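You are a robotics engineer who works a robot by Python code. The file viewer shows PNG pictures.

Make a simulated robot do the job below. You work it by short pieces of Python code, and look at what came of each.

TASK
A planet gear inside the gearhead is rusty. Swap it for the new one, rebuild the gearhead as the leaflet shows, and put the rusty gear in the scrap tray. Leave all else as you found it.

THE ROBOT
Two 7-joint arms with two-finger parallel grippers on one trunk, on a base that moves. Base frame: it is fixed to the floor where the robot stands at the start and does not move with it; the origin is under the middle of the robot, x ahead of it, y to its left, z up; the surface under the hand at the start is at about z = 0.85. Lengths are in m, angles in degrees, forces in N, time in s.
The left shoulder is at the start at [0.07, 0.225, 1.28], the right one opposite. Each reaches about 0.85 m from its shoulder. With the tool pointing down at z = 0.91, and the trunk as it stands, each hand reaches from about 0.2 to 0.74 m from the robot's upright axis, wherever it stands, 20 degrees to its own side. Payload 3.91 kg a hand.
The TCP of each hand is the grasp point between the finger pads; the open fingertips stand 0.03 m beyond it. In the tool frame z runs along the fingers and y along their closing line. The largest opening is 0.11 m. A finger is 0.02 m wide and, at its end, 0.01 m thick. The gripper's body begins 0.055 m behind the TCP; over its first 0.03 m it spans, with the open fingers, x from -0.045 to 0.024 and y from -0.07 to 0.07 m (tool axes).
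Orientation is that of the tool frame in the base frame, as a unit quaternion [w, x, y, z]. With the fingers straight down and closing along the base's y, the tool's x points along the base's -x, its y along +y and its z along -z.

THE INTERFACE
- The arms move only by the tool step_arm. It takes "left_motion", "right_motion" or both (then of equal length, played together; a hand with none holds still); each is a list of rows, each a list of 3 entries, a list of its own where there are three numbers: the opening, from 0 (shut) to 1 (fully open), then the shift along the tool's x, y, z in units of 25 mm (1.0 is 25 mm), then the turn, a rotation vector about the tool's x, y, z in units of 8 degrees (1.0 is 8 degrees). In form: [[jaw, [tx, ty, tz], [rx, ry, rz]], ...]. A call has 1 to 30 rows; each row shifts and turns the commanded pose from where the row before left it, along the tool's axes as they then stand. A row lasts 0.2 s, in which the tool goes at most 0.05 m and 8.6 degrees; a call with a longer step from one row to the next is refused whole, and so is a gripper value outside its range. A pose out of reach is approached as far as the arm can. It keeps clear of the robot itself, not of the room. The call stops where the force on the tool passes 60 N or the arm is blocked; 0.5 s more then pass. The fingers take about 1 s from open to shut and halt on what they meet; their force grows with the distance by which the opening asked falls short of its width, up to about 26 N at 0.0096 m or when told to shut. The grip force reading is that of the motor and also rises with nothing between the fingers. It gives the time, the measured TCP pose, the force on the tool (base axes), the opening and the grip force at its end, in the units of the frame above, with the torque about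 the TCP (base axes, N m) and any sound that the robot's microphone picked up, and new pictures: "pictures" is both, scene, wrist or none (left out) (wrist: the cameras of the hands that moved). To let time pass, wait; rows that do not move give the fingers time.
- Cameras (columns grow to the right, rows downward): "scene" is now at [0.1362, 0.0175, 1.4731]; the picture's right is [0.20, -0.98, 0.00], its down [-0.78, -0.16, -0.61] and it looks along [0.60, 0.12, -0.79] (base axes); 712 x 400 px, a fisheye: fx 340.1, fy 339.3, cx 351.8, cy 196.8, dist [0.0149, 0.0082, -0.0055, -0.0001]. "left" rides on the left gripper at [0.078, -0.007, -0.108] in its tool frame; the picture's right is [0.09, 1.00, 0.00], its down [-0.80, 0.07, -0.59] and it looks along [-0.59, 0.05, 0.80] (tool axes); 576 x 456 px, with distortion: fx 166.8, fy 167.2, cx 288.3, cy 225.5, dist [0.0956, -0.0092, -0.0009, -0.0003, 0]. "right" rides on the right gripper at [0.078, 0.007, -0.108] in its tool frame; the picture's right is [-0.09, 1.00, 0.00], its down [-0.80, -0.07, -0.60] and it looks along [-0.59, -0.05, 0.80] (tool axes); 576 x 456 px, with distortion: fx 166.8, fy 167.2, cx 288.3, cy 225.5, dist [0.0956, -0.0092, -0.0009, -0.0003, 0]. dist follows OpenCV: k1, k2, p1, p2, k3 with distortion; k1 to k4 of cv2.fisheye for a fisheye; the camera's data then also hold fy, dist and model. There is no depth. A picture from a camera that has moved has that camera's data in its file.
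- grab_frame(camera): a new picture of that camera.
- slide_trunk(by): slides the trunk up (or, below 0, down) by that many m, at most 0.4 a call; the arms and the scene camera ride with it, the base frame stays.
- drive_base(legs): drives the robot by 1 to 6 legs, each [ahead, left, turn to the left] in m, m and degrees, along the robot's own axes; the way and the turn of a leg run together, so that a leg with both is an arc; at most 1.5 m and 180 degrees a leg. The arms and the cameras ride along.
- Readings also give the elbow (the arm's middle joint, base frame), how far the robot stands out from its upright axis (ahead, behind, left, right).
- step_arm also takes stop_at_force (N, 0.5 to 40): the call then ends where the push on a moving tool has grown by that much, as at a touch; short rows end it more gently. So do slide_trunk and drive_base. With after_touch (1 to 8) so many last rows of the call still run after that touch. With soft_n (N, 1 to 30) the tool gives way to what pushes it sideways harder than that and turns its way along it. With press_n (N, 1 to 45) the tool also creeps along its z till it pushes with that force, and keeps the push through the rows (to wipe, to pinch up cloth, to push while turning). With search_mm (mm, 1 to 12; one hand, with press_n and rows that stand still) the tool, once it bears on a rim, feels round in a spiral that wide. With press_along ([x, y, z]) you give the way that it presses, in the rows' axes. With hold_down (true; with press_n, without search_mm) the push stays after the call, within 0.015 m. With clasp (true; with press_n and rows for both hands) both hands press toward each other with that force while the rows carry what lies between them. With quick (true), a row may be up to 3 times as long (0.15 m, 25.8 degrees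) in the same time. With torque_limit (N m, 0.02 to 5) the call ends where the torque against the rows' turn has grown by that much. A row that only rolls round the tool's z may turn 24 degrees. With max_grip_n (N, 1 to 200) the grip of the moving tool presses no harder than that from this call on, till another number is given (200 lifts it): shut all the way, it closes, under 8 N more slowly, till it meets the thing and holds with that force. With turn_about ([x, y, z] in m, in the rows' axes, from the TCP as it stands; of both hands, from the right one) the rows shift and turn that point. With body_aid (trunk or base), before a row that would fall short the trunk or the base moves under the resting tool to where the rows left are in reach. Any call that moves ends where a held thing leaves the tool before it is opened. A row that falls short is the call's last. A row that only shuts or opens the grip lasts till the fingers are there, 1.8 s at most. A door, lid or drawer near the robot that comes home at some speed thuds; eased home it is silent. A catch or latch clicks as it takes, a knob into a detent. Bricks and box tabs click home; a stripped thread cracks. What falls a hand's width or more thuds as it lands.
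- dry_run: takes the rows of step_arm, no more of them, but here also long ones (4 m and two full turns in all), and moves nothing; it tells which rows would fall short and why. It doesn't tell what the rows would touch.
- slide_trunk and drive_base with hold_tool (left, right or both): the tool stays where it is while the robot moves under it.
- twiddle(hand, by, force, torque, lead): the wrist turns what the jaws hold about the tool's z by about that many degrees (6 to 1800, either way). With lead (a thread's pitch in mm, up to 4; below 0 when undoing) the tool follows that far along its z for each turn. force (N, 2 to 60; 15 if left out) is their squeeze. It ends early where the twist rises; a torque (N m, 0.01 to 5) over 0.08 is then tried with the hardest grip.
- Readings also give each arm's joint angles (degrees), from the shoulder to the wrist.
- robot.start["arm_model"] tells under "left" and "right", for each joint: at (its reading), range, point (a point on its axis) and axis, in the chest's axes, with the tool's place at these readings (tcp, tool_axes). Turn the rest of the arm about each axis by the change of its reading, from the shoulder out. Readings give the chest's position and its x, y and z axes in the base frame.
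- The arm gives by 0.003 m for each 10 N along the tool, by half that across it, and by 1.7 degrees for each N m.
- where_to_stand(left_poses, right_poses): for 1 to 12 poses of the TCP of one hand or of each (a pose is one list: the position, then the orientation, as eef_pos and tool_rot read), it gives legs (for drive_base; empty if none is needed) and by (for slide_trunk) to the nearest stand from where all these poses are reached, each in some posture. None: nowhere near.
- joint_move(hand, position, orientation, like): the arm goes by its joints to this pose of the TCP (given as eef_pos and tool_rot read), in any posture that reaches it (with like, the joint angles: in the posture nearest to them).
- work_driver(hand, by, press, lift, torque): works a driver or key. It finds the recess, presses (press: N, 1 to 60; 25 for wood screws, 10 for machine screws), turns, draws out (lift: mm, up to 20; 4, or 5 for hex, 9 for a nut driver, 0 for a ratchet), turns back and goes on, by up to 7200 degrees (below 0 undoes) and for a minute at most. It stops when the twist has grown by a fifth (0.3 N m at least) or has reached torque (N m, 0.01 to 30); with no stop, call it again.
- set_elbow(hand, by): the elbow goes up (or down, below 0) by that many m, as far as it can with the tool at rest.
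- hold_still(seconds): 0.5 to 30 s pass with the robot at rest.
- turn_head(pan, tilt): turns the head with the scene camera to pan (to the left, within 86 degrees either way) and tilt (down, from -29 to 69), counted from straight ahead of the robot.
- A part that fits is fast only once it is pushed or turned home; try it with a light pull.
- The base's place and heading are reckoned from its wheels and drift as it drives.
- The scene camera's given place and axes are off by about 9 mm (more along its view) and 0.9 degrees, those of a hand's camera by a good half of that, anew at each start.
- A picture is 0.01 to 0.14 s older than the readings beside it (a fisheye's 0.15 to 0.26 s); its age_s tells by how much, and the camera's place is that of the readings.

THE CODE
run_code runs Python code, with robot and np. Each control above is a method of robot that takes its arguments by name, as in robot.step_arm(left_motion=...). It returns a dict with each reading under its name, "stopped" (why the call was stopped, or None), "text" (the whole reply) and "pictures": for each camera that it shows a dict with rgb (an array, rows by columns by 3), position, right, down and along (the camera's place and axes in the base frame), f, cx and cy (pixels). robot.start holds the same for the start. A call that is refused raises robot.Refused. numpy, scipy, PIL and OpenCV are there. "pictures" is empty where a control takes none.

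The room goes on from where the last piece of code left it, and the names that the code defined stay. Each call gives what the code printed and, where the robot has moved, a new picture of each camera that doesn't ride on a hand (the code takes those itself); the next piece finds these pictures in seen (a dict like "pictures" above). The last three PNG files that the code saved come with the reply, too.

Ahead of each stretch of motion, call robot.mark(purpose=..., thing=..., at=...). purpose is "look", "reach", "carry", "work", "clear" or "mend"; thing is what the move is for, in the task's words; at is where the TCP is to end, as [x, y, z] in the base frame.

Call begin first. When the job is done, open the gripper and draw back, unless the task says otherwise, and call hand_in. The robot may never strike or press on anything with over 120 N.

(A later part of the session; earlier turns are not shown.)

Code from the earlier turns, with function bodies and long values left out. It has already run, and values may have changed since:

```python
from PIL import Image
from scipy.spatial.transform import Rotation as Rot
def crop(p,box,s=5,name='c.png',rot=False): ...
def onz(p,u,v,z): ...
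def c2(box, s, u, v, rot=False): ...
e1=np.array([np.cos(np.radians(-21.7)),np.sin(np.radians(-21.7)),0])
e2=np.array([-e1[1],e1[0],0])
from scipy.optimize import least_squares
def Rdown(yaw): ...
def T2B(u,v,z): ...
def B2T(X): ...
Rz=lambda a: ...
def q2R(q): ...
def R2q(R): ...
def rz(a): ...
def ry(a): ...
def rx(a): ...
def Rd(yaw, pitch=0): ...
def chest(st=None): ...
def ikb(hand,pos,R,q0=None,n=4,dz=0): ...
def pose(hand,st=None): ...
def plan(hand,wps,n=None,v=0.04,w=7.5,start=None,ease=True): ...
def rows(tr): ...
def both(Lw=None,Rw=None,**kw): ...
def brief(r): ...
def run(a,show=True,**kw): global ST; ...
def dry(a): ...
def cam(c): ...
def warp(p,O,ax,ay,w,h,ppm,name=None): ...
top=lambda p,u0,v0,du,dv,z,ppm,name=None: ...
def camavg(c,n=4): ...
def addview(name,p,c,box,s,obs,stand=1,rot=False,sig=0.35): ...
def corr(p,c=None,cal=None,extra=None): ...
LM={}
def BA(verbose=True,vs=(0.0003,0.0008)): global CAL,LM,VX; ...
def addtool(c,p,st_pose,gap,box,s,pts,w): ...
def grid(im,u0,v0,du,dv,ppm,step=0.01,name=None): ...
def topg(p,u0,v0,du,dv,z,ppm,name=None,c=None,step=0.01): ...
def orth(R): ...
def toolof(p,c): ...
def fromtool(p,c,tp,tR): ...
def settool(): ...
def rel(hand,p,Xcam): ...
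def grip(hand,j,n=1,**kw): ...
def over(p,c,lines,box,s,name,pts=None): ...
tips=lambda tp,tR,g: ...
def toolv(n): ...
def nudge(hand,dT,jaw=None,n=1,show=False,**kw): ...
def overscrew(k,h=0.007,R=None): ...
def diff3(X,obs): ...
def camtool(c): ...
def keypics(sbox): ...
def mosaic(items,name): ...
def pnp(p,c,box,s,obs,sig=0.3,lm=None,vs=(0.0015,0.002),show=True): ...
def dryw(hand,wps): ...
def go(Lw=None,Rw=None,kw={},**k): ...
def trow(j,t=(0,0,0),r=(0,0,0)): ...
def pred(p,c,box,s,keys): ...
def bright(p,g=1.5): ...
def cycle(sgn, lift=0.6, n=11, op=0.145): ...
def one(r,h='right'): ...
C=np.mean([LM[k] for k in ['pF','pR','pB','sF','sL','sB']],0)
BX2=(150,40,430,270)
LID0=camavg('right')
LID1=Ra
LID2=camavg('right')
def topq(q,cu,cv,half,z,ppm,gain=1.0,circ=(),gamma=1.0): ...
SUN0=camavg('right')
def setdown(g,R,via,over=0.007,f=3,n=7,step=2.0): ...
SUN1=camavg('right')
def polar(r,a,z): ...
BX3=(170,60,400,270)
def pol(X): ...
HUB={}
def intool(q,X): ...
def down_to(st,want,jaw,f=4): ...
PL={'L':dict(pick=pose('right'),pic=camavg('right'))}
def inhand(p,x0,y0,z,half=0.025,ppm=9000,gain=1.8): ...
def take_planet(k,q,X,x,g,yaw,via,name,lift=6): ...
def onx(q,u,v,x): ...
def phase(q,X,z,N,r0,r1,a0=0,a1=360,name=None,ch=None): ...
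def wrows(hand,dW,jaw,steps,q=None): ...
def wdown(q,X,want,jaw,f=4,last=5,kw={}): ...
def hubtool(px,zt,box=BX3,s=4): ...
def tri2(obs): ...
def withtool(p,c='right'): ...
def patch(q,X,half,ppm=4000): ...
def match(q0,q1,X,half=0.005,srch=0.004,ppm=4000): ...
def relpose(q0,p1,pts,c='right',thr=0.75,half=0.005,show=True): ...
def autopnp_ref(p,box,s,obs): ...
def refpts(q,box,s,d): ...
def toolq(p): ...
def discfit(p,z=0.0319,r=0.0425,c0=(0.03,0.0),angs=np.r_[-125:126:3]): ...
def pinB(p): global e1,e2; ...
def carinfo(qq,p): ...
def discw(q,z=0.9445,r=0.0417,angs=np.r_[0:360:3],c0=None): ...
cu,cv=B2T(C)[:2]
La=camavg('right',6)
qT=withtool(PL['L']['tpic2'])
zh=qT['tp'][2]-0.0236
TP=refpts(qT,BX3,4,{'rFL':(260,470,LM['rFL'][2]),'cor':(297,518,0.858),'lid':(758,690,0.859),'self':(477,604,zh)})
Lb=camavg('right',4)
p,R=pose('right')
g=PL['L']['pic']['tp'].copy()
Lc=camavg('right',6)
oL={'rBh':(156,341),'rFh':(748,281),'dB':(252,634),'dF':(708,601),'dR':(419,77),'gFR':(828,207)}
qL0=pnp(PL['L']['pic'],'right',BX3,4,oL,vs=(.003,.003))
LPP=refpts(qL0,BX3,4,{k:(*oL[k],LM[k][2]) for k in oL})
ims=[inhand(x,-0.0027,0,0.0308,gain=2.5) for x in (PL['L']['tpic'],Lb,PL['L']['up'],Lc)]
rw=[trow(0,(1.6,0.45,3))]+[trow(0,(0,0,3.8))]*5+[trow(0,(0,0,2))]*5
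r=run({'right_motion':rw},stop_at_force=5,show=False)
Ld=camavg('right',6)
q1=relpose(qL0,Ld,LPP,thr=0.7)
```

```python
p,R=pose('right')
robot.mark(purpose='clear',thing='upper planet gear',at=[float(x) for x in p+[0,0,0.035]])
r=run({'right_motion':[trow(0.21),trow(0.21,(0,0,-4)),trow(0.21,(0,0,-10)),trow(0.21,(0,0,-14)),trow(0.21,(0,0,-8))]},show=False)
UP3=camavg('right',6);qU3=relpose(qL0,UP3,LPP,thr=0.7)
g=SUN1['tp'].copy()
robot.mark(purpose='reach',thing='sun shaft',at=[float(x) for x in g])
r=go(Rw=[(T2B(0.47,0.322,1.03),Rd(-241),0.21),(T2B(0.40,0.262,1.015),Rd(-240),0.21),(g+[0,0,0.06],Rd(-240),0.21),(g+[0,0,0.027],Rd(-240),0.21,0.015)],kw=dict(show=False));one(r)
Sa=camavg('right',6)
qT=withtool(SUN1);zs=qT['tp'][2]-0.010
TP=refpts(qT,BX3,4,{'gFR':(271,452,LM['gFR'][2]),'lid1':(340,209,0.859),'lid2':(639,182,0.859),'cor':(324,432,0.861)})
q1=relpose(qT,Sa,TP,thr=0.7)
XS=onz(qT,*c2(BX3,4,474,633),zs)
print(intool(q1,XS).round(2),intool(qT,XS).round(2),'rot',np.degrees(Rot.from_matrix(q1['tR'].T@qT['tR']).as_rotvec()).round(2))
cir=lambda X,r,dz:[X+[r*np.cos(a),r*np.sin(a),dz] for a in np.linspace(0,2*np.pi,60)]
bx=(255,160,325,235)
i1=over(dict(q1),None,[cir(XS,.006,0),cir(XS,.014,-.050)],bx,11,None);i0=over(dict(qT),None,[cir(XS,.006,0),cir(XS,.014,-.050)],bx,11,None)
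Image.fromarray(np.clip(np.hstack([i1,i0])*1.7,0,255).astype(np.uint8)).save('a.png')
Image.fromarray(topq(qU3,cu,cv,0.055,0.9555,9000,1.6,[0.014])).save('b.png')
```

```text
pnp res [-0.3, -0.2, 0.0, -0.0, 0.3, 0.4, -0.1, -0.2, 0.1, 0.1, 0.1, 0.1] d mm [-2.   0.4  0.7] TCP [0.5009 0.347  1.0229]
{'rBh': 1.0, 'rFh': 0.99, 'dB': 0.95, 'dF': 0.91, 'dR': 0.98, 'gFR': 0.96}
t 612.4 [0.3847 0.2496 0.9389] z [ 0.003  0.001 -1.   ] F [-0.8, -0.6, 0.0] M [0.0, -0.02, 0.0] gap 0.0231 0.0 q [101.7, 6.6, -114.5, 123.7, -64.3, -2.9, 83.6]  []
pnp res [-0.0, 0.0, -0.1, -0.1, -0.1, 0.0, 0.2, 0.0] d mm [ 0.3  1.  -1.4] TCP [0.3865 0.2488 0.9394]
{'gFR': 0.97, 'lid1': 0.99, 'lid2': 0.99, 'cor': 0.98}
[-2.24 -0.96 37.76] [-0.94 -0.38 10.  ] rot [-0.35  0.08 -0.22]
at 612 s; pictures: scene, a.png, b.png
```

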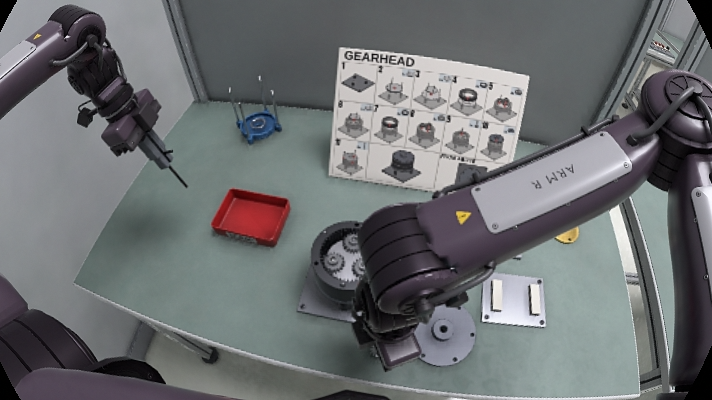

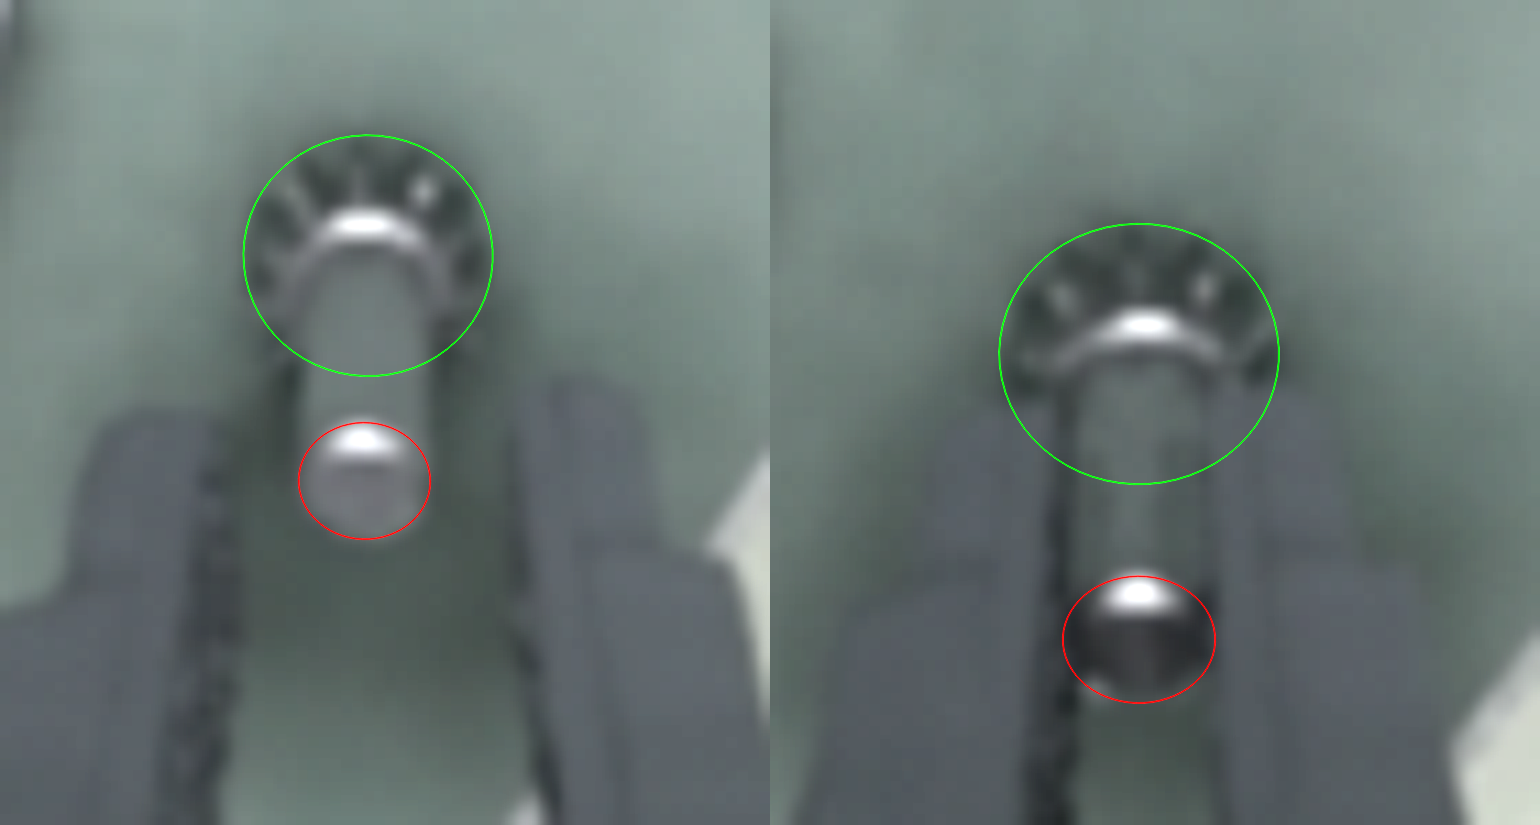

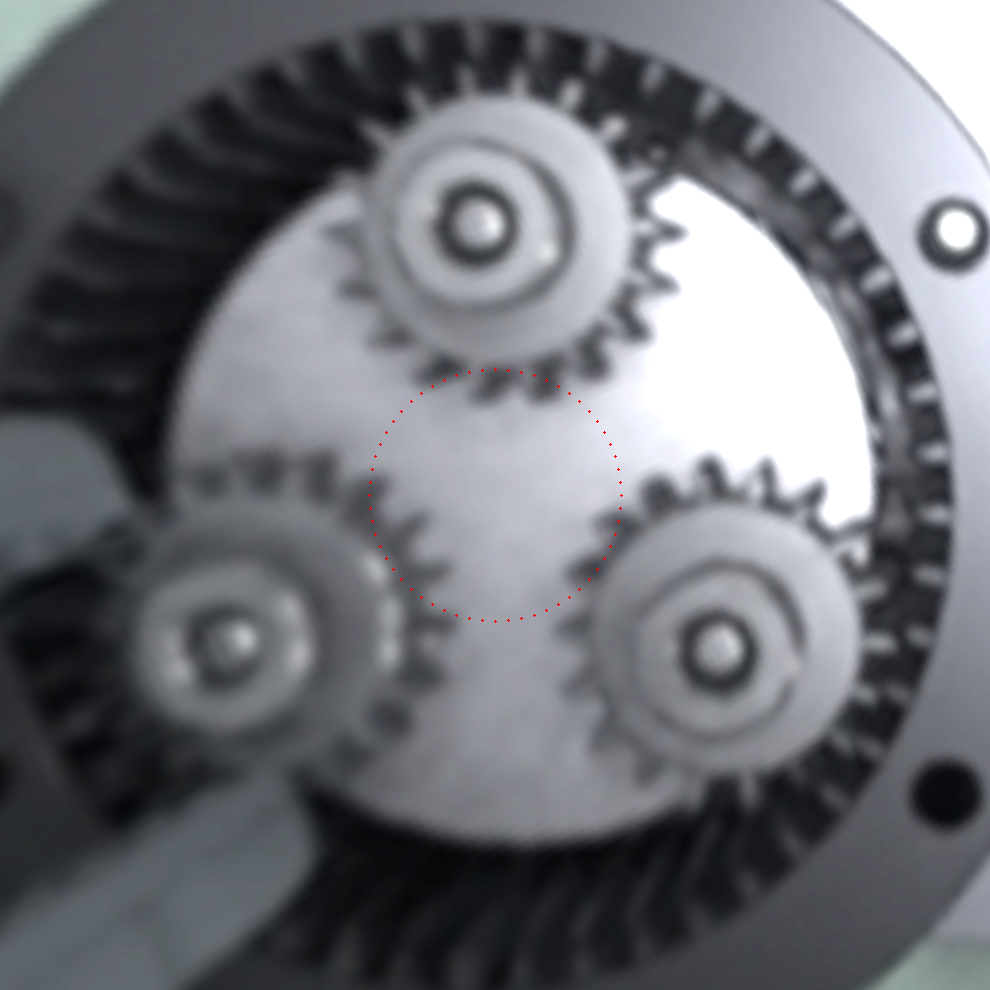

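```python
r=wdown(q1,XS,(-0.8,0.0,10),0.19,f=2.5)
r=grip('right',0,show=False);one(r)
assert 0.009<r['right_finger_gap']<0.013
Sb=camavg('right',4)
p,R=pose('right');g=SUN0['tp'].copy()
robot.mark(purpose='carry',thing='sun shaft',at=[float(x) for x in g])
r=go(Rw=[(p+[0,0,0.04],R,0,0.02),(T2B(0.395,0.256,1.03),Rd(-230),0),(T2B(0.45,0.287,1.06),Rd(-200),0),(g+[0,0,0.052],Rd(-180),0,0.03),(g+[0,0,0.024],Rd(-180),0,0.012)],kw=dict(show=False));one(r)
Sc=camavg('right',6)
oS={'rBh':(452,296),'dB':(230,468),'dR':(702,438),'gBL':(205,187),'gBR':(718,142),'rLh':(298,670),'rFh':(665,651)}
qS0=pnp(SUN0,'right',BX3,4,oS,vs=(.003,.003))
SP=refpts(qS0,BX3,4,{k:(*oS[k],LM[k][2]) for k in oS})
q1=relpose(qS0,Sc,SP,thr=0.7)
Xa=C*[1,1,0]+[0,0,0.951]
print('axis in tool: ref',intool(qS0,Xa).round(2),'now',intool(q1,Xa).round(2),'rot',np.degrees(Rot.from_matrix(q1['tR'].T@qS0['tR']).as_rotvec()).round(2))
ims=[inhand(x,-0.001,0,0.050,gain=2.2) for x in (SUN0,SUN1,Sb,Sc)]
Image.fromarray(np.hstack(ims)).save('b.png')
mosaic([(Sc,BX3,4),(SUN0,BX3,4)],'a.png')
```

```text
t 613.9 [0.3858 0.2507 0.9116] z [-0.003 -0.003 -1.   ] F [-0.3, 0.0, 0.2] M [-0.03, -0.02, -0.03] gap 0.0214 0.1 q [98.3, 4.5, -118.5, 120.1, -61.7, -6.2, 81.7]  []
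t 614.9 [0.3849 0.2509 0.9112] z [ 0.005 -0.004 -1.   ] F [0.6, -0.3, 0.0] M [0.02, -0.03, -0.02] gap 0.0112 26.3 q [98.3, 4.4, -118.6, 120.3, -61.7, -6.8, 81.9]  [('right_mean force', [0.05, -0.03, -0.12])]
t 618.1 [0.5168 0.3236 1.0254] z [ 0.002  0.    -1.   ] F [0.2, 0.0, -0.4] M [-0.01, -0.01, 0.01] gap 0.0112 25.7 q [116.5, -2.9, -114.6, 96.1, -61.1, 23.3, 9.0]  []
pnp res [0.1, -0.2, 0.2, 0.1, -0.2, 0.3, -0.3, -0.0, -0.2, -0.1, -0.0, -0.1, 0.3, -0.1] d mm [-2.1  0.7  2. ] TCP [0.5147 0.3224 1.0055]
pnp res [0.2, -0.2, 0.0, 0.2, -0.0, 0.1, -0.0, 0.1, -0.0, -0.0, -0.2, -0.1, 0.0, -0.1] d mm [-1.2  0.7  0.6] TCP [0.517  0.3224 1.0291]
{'rBh': 0.99, 'dB': 0.97, 'dR': 0.99, 'gBL': 0.97, 'gBR': 0.97, 'rLh': 0.98, 'rFh': 0.99}
axis in tool: ref [-0.64 -0.81 54.5 ] now [-2.73 -0.53 78.12] rot [-0.11  0.26 -0.27]
at 618 s; pictures: scene, b.png, a.png
```

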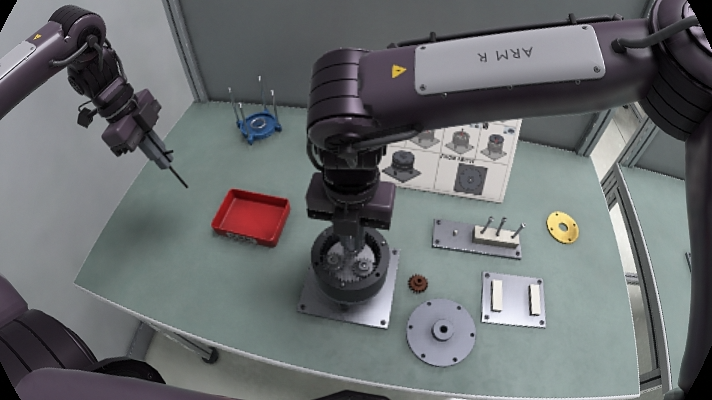

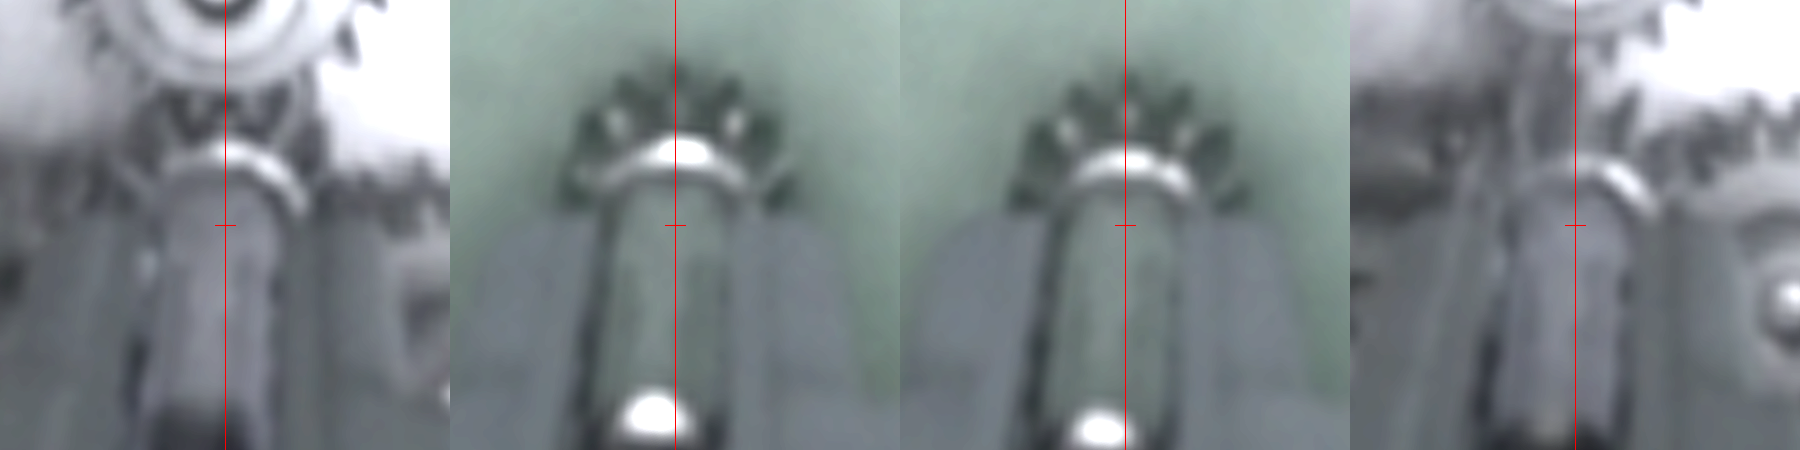

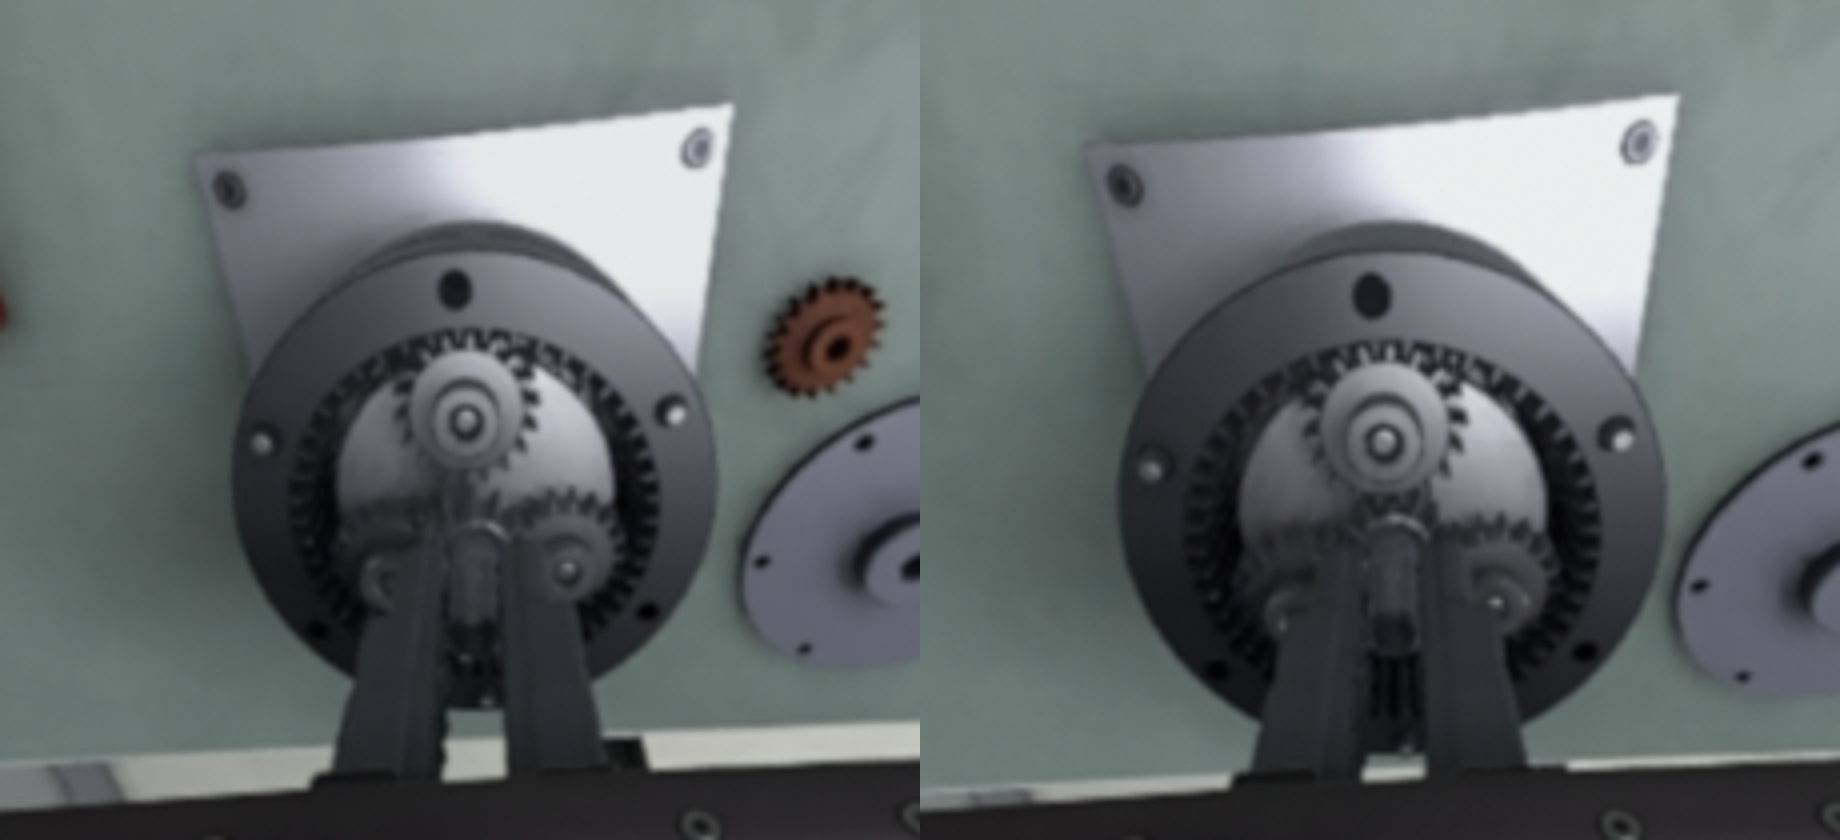

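```python
rw=[trow(0,(-1.0,0,3))]+[trow(0,(0,0,3))]*5+[trow(0,(0,0,2))]*5
r=run({'right_motion':rw},stop_at_force=4,show=False);one(r)
Sd=camavg('right',6);q1=relpose(qS0,Sd,SP,thr=0.7)
print('axis in tool',intool(q1,Xa).round(2))
mosaic([(Sd,BX3,4),(SUN0,BX3,4)],'a.png')
mosaic([(LID0,BX2,3),(LID2,BX2,3)],'b.png')
```

```text
t 620.8 [0.5168 0.3228 1.0014] z [ 0.002  0.002 -1.   ] F [0.3, 0.5, -1.0] M [-0.01, -0.03, 0.0] gap 0.0112 25.4 q [113.8, -3.7, -116.4, 95.7, -59.7, 20.7, 8.7] stopped in row 11 (right hand): the force on the tool changed by as much as was asked; the commanded pose now lies on the row's line, as far along as the tool got []
pnp res [0.1, -0.4, 0.0, 0.2, -0.0, 0.2, -0.0, 0.0, -0.1, -0.0, -0.0, -0.1, 0.0, 0.0] d mm [-1.1  0.5  1.3] TCP [0.5152 0.3218 1.005 ]
{'rBh': 0.99, 'dB': 0.99, 'dR': 0.99, 'gBL': 0.99, 'gBR': 0.95, 'rLh': 0.98, 'rFh': 1.0}
axis in tool [-0.8  -1.24 54.03]
at 621 s; pictures: scene, a.png, b.png
```

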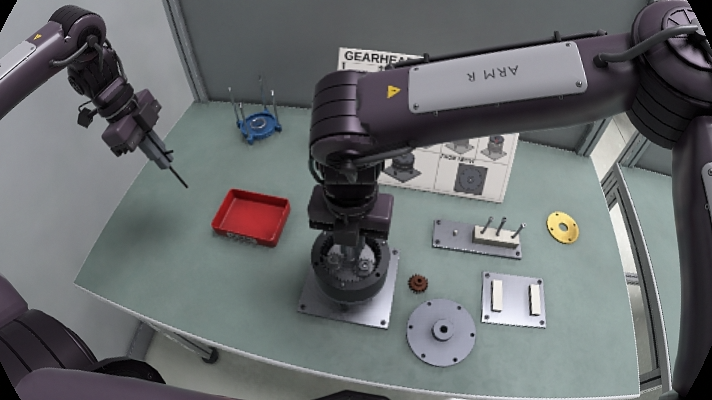

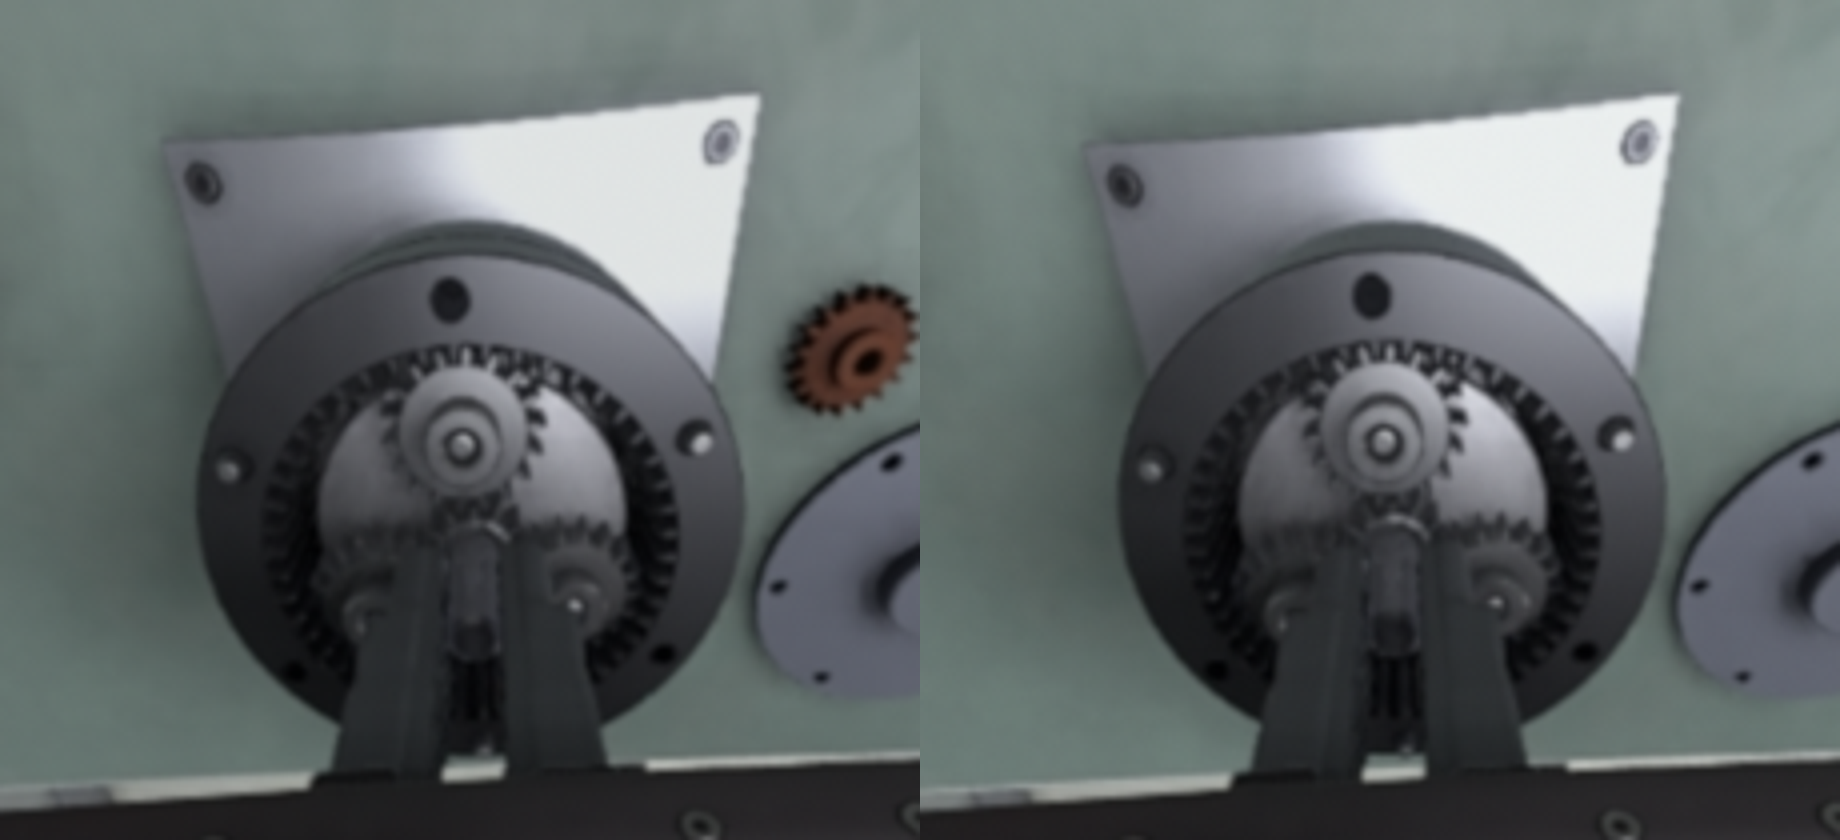

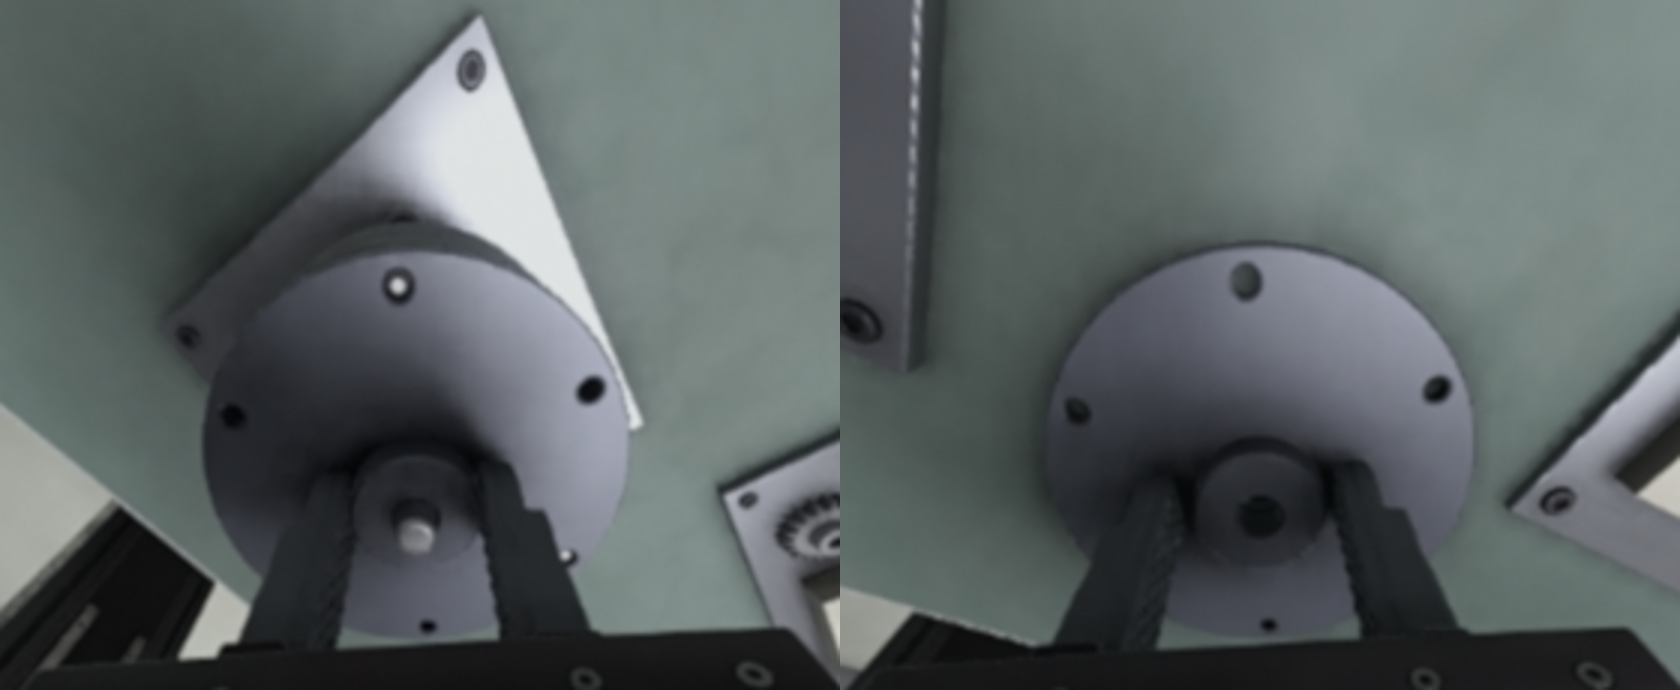

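```python
p,R=pose('right')
robot.mark(purpose='clear',thing='sun shaft',at=[float(x) for x in p+[0,0,0.035]])
r=run({'right_motion':[trow(0,(0,0,0.2)),trow(0.18),trow(0.2,(0,0,-5)),trow(0.24,(0,0,-12)),trow(0.28,(0,0,-12)),trow(0.32,(0,0,-6))]},show=False)
Se=camavg('right',6);qSe=relpose(qS0,Se,SP,thr=0.7)
g=LID1['tp'].copy()
robot.mark(purpose='reach',thing='lid',at=[float(x) for x in g])
r=go(Rw=[(T2B(0.495,0.275,1.045),Rd(-172),0.4),(T2B(0.445,0.16,1.0),Rd(-153),0.47),(g+[0,0,0.06],Rd(-149.7),0.47),(g+[0,0,0.022],Rd(-149.7),0.47,0.018)],kw=dict(show=False));one(r)
Da=camavg('right',6)
qT=withtool(LID2);zl=qT['tp'][2]-0.032;print(zl)
TP=refpts(qT,BX2,3,{'a':(406,281,zl),'b':(238,410,zl),'c':(597,389,zl),'d':(429,625,zl),'gFR':(20,321,LM['gFR'][2]),'k':(717,500,LM['kFL'][2])})
q1=relpose(qT,Da,TP,thr=0.7)
XL=(TP['b']+TP['c']+TP['d'])/3
print(intool(q1,XL).round(2),intool(qT,XL).round(2),'rot',np.degrees(Rot.from_matrix(q1['tR'].T@qT['tR']).as_rotvec()).round(2))
mosaic([(Da,BX2,3),(LID2,BX2,3)],'a.png')
i1=over(dict(qSe),None,[cir(C*[1,1,0],.006,0.996),cir(C*[1,1,0],.014,0.955)],(240,140,340,240),10,None)
Image.fromarray(np.clip(i1*1.6,0,255).astype(np.uint8)).save('b.png')
```

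```text
pnp res [0.1, -0.3, -0.1, 0.2, -0.1, 0.1, -0.1, -0.0, -0.0, 0.1, 0.3, -0.0, -0.0, -0.0] d mm [-1.   1.   1.8] TCP [0.5152 0.3216 1.0403]
{'rBh': 0.99, 'dB': 0.97, 'dR': 0.98, 'gBL': 0.96, 'gBR': 0.95, 'rLh': 0.89, 'rFh': 0.99}
t 625.3 [0.4369 0.1427 0.9115] z [-0.004  0.003 -1.   ] F [1.7, 0.3, 0.0] M [-0.03, -0.03, 0.02] gap 0.0507 0.0 q [104.3, 26.9, -127.8, 125.1, -56.8, -6.2, -28.0]  []
0.8604200736291099
pnp res [-0.1, -0.0, 0.5, 0.1, -0.1, -0.1, -0.0, 0.0, -0.1, -0.1, -0.0, 0.0] d mm [-1.4  0.4  1.1] TCP [0.4367 0.1426 0.9139]
{'a': 0.99, 'b': 0.96, 'c': 1.0, 'd': 1.0, 'gFR': 0.99, 'k': 0.97}
[-3.000e-02  2.100e+00  5.345e+01] [ 0.24  1.37 32.  ] rot [-0.43  0.12 -0.77]
at 625 s; pictures: scene, a.png, b.png
```

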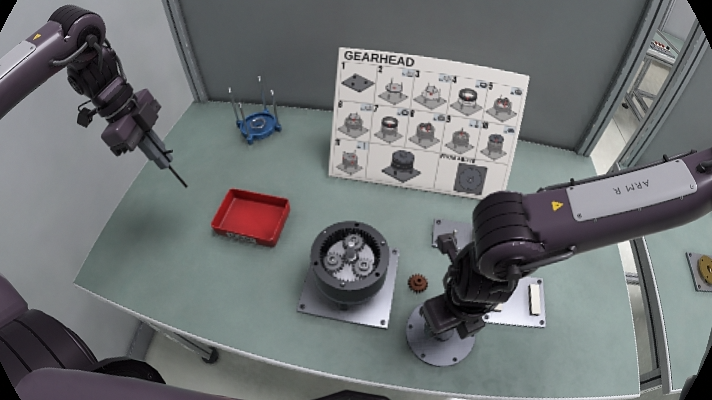

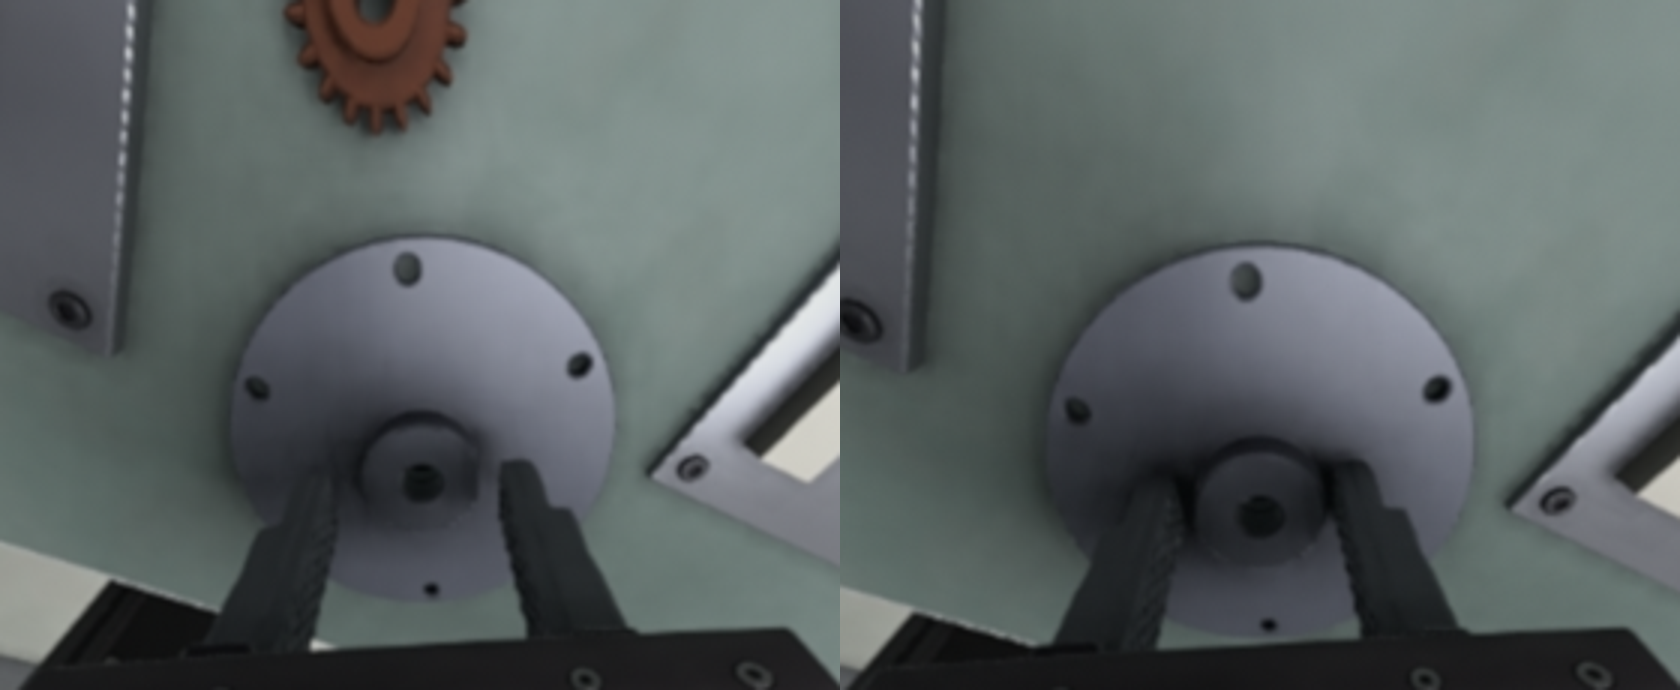

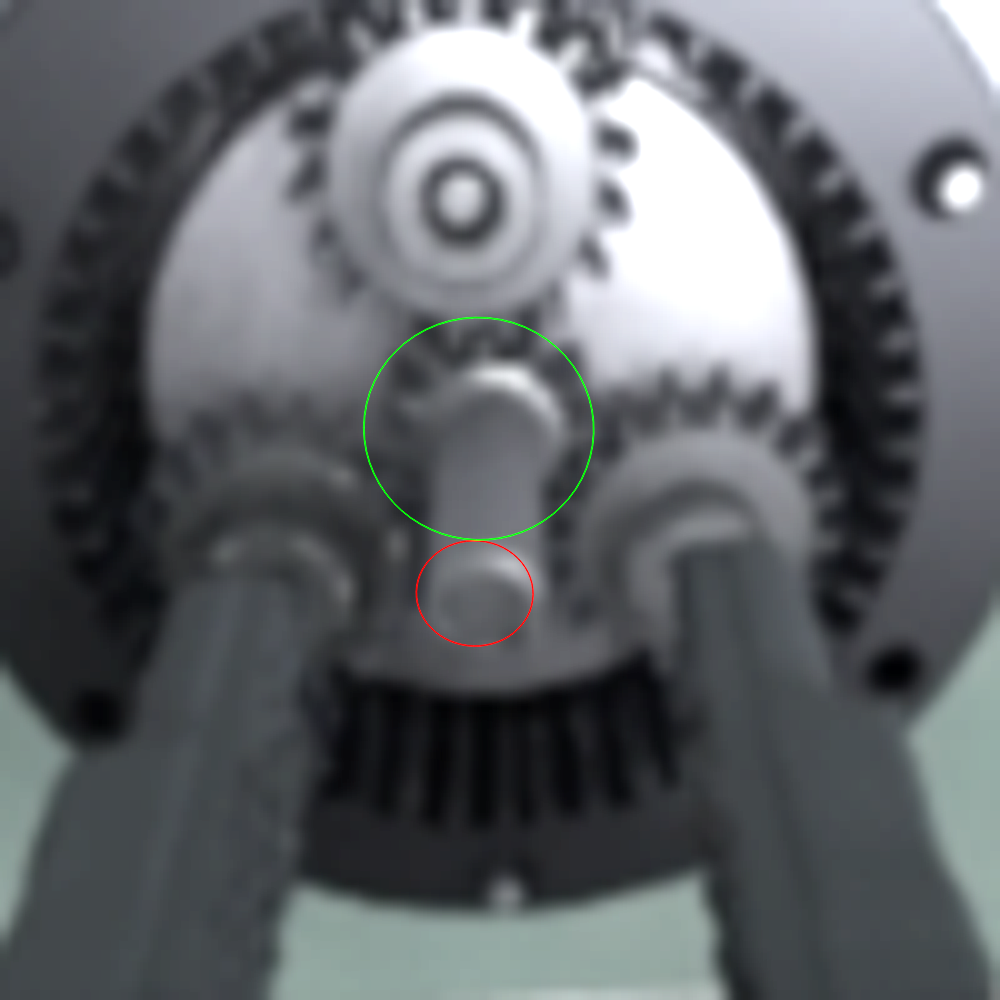

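```python
def lidin(p,guess=None):
    """lid centre and angle in the tool, by matching its holes with LID2"""
    global e1,e2
    q0=toolq(LID2);Xs=[onz(q0,*c2(BX2,3,*uv),0.032) for uv in [(406,281),(238,410),(597,389),(429,625)]]
    s1,s2=e1,e2;e1,e2=np.array([1.,0,0]),np.array([0,1.,0])
    try: ms=[match(q0,toolq(p),X,0.0045) for X in Xs]
    finally: e1,e2=s1,s2
    ok=[i for i,m in enumerate(ms) if m[1]>0.6]
    A_=np.array([Xs[i][:2] for i in ok]);B_=np.array([ms[i][0][:2] for i in ok]);c0=(Xs[1]+Xs[2]+Xs[3])[:2]/3
    f=lambda x:(((A_-c0)@np.array([[np.cos(x[2]),np.sin(x[2])],[-np.sin(x[2]),np.cos(x[2])]]))*(1+x[3])+c0+x[:2]-B_).ravel()*1000
    so=least_squares(f,np.zeros(4),x_scale=.001)
    return ((c0+so.x[:2])*1000).round(2),round(np.degrees(so.x[2]),2),round(so.x[3],4),[round(float(m[1]),2) for m in ms],f(so.x).round(2)
print('LID0',lidin(LID0));print('LID1',lidin(LID1))
r=wdown(q1,XL,(0.0,0.0,32),0.43,f=2.5)
r=grip('right',0,show=False);one(r)
assert 0.036<r['right_finger_gap']<0.041
Db=camavg('right',4);print('Db',lidin(Db))
p,R=pose('right');g=LID0['tp'].copy();g[:2]=T2B(0.5148,0.3245,0)[:2]
robot.mark(purpose='carry',thing='lid',at=[float(x) for x in g])
r=go(Rw=[(p+[0,0,0.02],R,0,0.012),(T2B(0.44,0.148,1.0),Rd(-143),0,0.035),(T2B(0.455,0.19,1.052),Rd(-135),0,0.035),(g+[0,0,0.055],Rd(-120.6),0,0.03),(g+[0,0,0.038],Rd(-120.6),0,0.01)],kw=dict(show=False));one(r)
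Dc=camavg('right',6);print('Dc',lidin(Dc))
mosaic([(Dc,BX2,3),(LID0,BX2,3)],'a.png')
pred(Dc,'right',BX2,3,['gFL','gFR','gBL','gBR','rBL','rFL','kBL','kFL','dB'])
pred(LID0,'right',BX2,3,['gFL','gFR','gBL','gBR','rBL','rFL','kBL','kFL','dB'])
```

```text
LID0 (array([-0.35,  0.14]), np.float64(-0.72), np.float64(-0.0003), [0.33, 0.91, 0.99, 0.99], array([-0.12, -0.13, -0.05,  0.17,  0.17, -0.04]))
LID1 (array([-0.58,  0.2 ]), np.float64(-0.06), np.float64(0.0016), [0.99, 0.97, 1.0, 0.99], array([ 0.05, -0.06, -0.12,  0.02, -0.01,  0.12,  0.08, -0.08]))
t 626.8 [0.4364 0.1409 0.8884] z [-0.009  0.    -1.   ] F [0.8, 0.2, 0.3] M [0.0, 0.0, 0.01] gap 0.0468 0.0 q [98.4, 27.6, -126.9, 121.9, -57.6, -9.9, -31.6]  []
t 628.0 [0.4364 0.1403 0.8884] z [-0.004  0.    -1.   ] F [0.4, 1.1, -0.2] M [-0.02, -0.01, 0.02] gap 0.0379 26.2 q [98.4, 27.7, -126.9, 122.1, -57.6, -10.1, -31.6]  [('right_mean force', [-0.02, 0.21, 0.05])]
Db (array([0.24, 0.19]), np.float64(0.04), np.float64(0.0074), [0.99, 0.96, 0.99, 0.99], array([ 0.08,  0.05, -0.05,  0.15,  0.1 , -0.13, -0.13, -0.07]))
t 631.3 [0.516  0.3252 1.041 ] z [ 0.  0. -1.] F [-0.7, -0.3, -3.2] M [0.0, -0.02, -0.02] gap 0.0379 25.6 q [114.6, -1.6, -109.9, 95.4, -67.1, 22.4, -52.5]  []
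Dc (array([-0.13,  0.48]), np.float64(0.73), np.float64(0.011), [0.91, 0.0, 0.72, 0.97], array([-0.18,  0.84,  0.66, -0.74, -0.48, -0.1 ]))
{'gFL': [214, 320], 'gFR': [385, 522], 'gBL': [456, 89], 'gBR': [595, 396], 'rBL': [804, 423], 'rFL': [711, 469], 'kBL': [669, 613], 'kFL': [561, 657], 'dB': [395, 267]}
{'gFL': [182, 337], 'gFR': [380, 556], 'gBL': [462, 70], 'gBR': [616, 421], 'rBL': [852, 450], 'rFL': [744, 500], 'kBL': [691, 650], 'kFL': [572, 695], 'dB': [390, 286]}
at 631 s; pictures: scene, a.png
```

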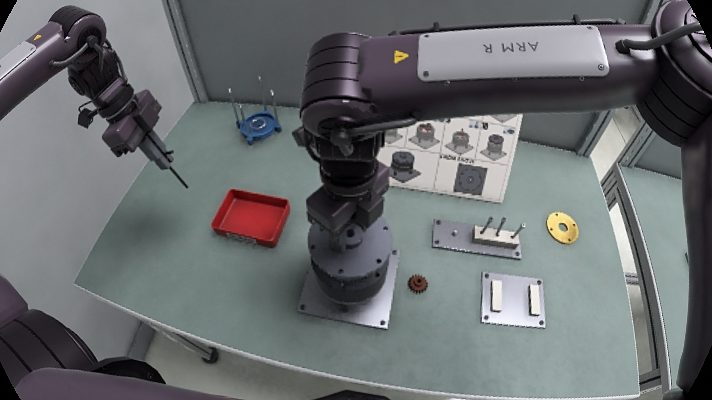

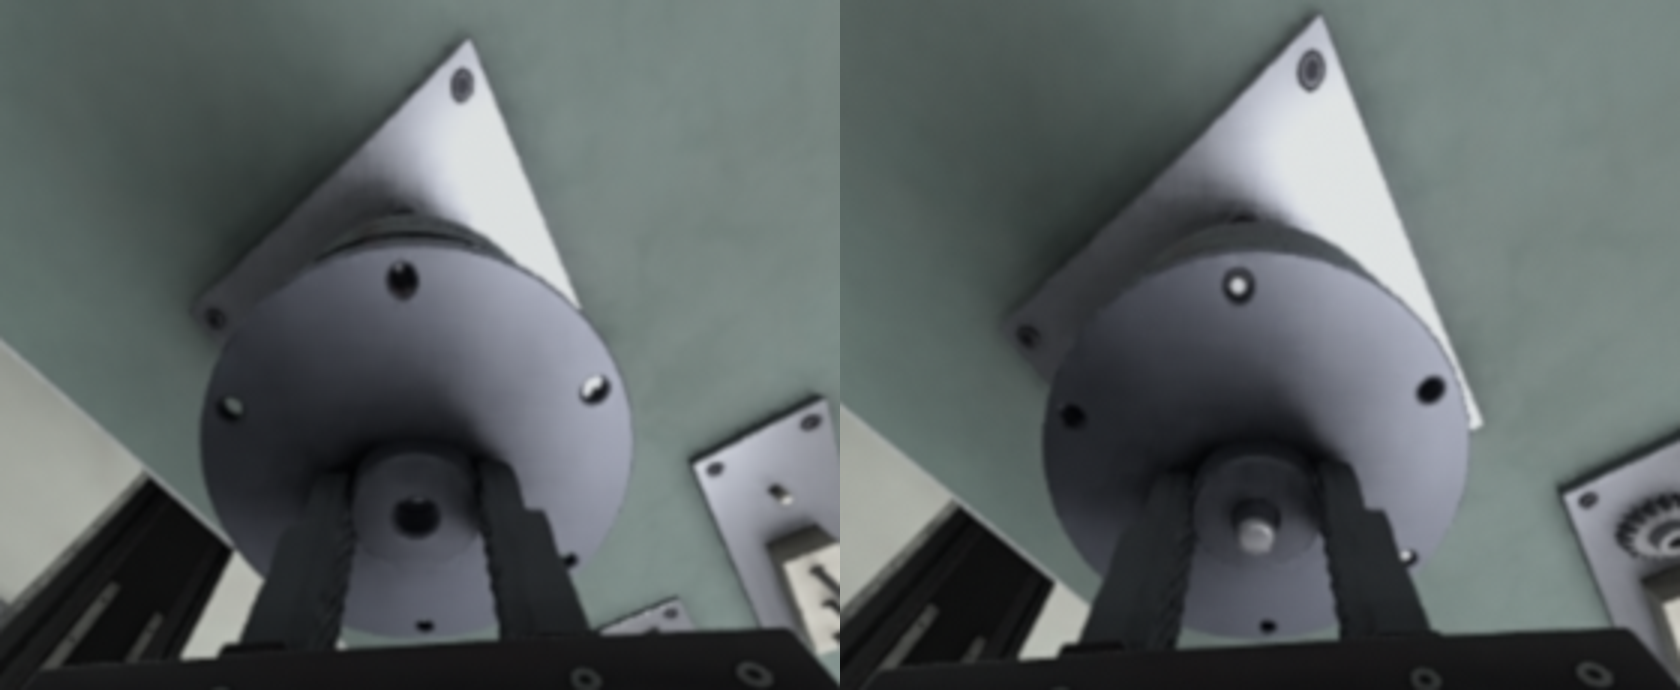

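```python
o0={'gFL':(187,336),'gBL':(471,70),'rFL':(748,499),'pB':(398,286),'hL':(232,415),'hB':(590,389),'hF':(428,626)}
qD0=pnp(LID0,'right',BX2,3,o0,vs=(.003,.003))
DP=refpts(qD0,BX2,3,{'gFL':(187,336,LM['gFL'][2]),'gBL':(471,70,LM['gBL'][2]),'rFL':(748,499,LM['rFL'][2]),'c1':(480,16,.861),'c2':(721,491,.858)})
q1=relpose(qD0,Dc,DP,thr=0.7)
q2=pnp(Dc,'right',BX2,3,{'gFL':(214,318),'gBL':(462,85),'rFL':(715,469),'rBL':(810,422),'kBL':(670,613)},vs=(.002,.002))
Xl=C*[1,1,0]+[0,0,0.9723]
def yawof(q): return round(np.degrees(np.arctan2(*B2T(q['tR'][:,0])[1::-1])),2)
for n,qq in [('ref',qD0),('rel',q1),('abs',q2)]: print(n,intool(qq,Xl).round(2),intool(qq,Xl+[0,0,.024]).round(2),yawof(qq),B2T(qq['tR'][:,2]).round(4))
cir=lambda X,r,dz:[X+[r*np.cos(a),r*np.sin(a),dz] for a in np.linspace(0,2*np.pi,90)]
i1=over(dict(q1),None,[cir(C*[1,1,0],.0675,0.9663),cir(LM['dB']*[1,1,0],.002,0.971)],(240,110,330,170),14,None)
Image.fromarray(np.clip(i1*1.6,0,255).astype(np.uint8)).save('b.png')
s=camavg('scene',4);crop(s,(290,200,410,320),9,'a.png')
```

```text
pnp res [0.2, -0.1, -0.7, -0.2, -0.2, 0.4, -0.1, -0.3, 0.2, 0.5, -0.0, 0.1, 0.3, -0.1] d mm [-1.2  1.1  0.8] TCP [0.5145 0.3237 1.0044]
pnp res [-0.0, 0.0, -0.0, -0.1, -0.0, -0.1, 0.1, 0.1, 0.0, 0.1] d mm [-1.5  0.2 -1.4] TCP [0.5157 0.3235 1.0433]
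{'gFL': 0.97, 'gBL': 0.97, 'rFL': 0.98, 'c1': 0.99, 'c2': 0.97}
pnp res [0.4, 0.0, -0.4, -0.2, 0.0, -0.0, -0.2, 0.2, 0.5, 0.0] d mm [-1.7  0.9 -1.5] TCP [0.5154 0.3239 1.0433]
ref [-0.38 -0.05 32.08] [-0.33  0.01  8.08] 59.45 [ 3.4e-03  5.0e-04 -1.0e+00]
rel [-0.83 -0.96 71.02] [-0.81 -1.03 47.02] 59.29 [-0.002   0.0023 -1.    ]
abs [-1.   -0.49 70.97] [-0.99 -0.53 46.97] 59.29 [-0.0012  0.0013 -1.    ]
at 631 s; pictures: b.png, a.png
```

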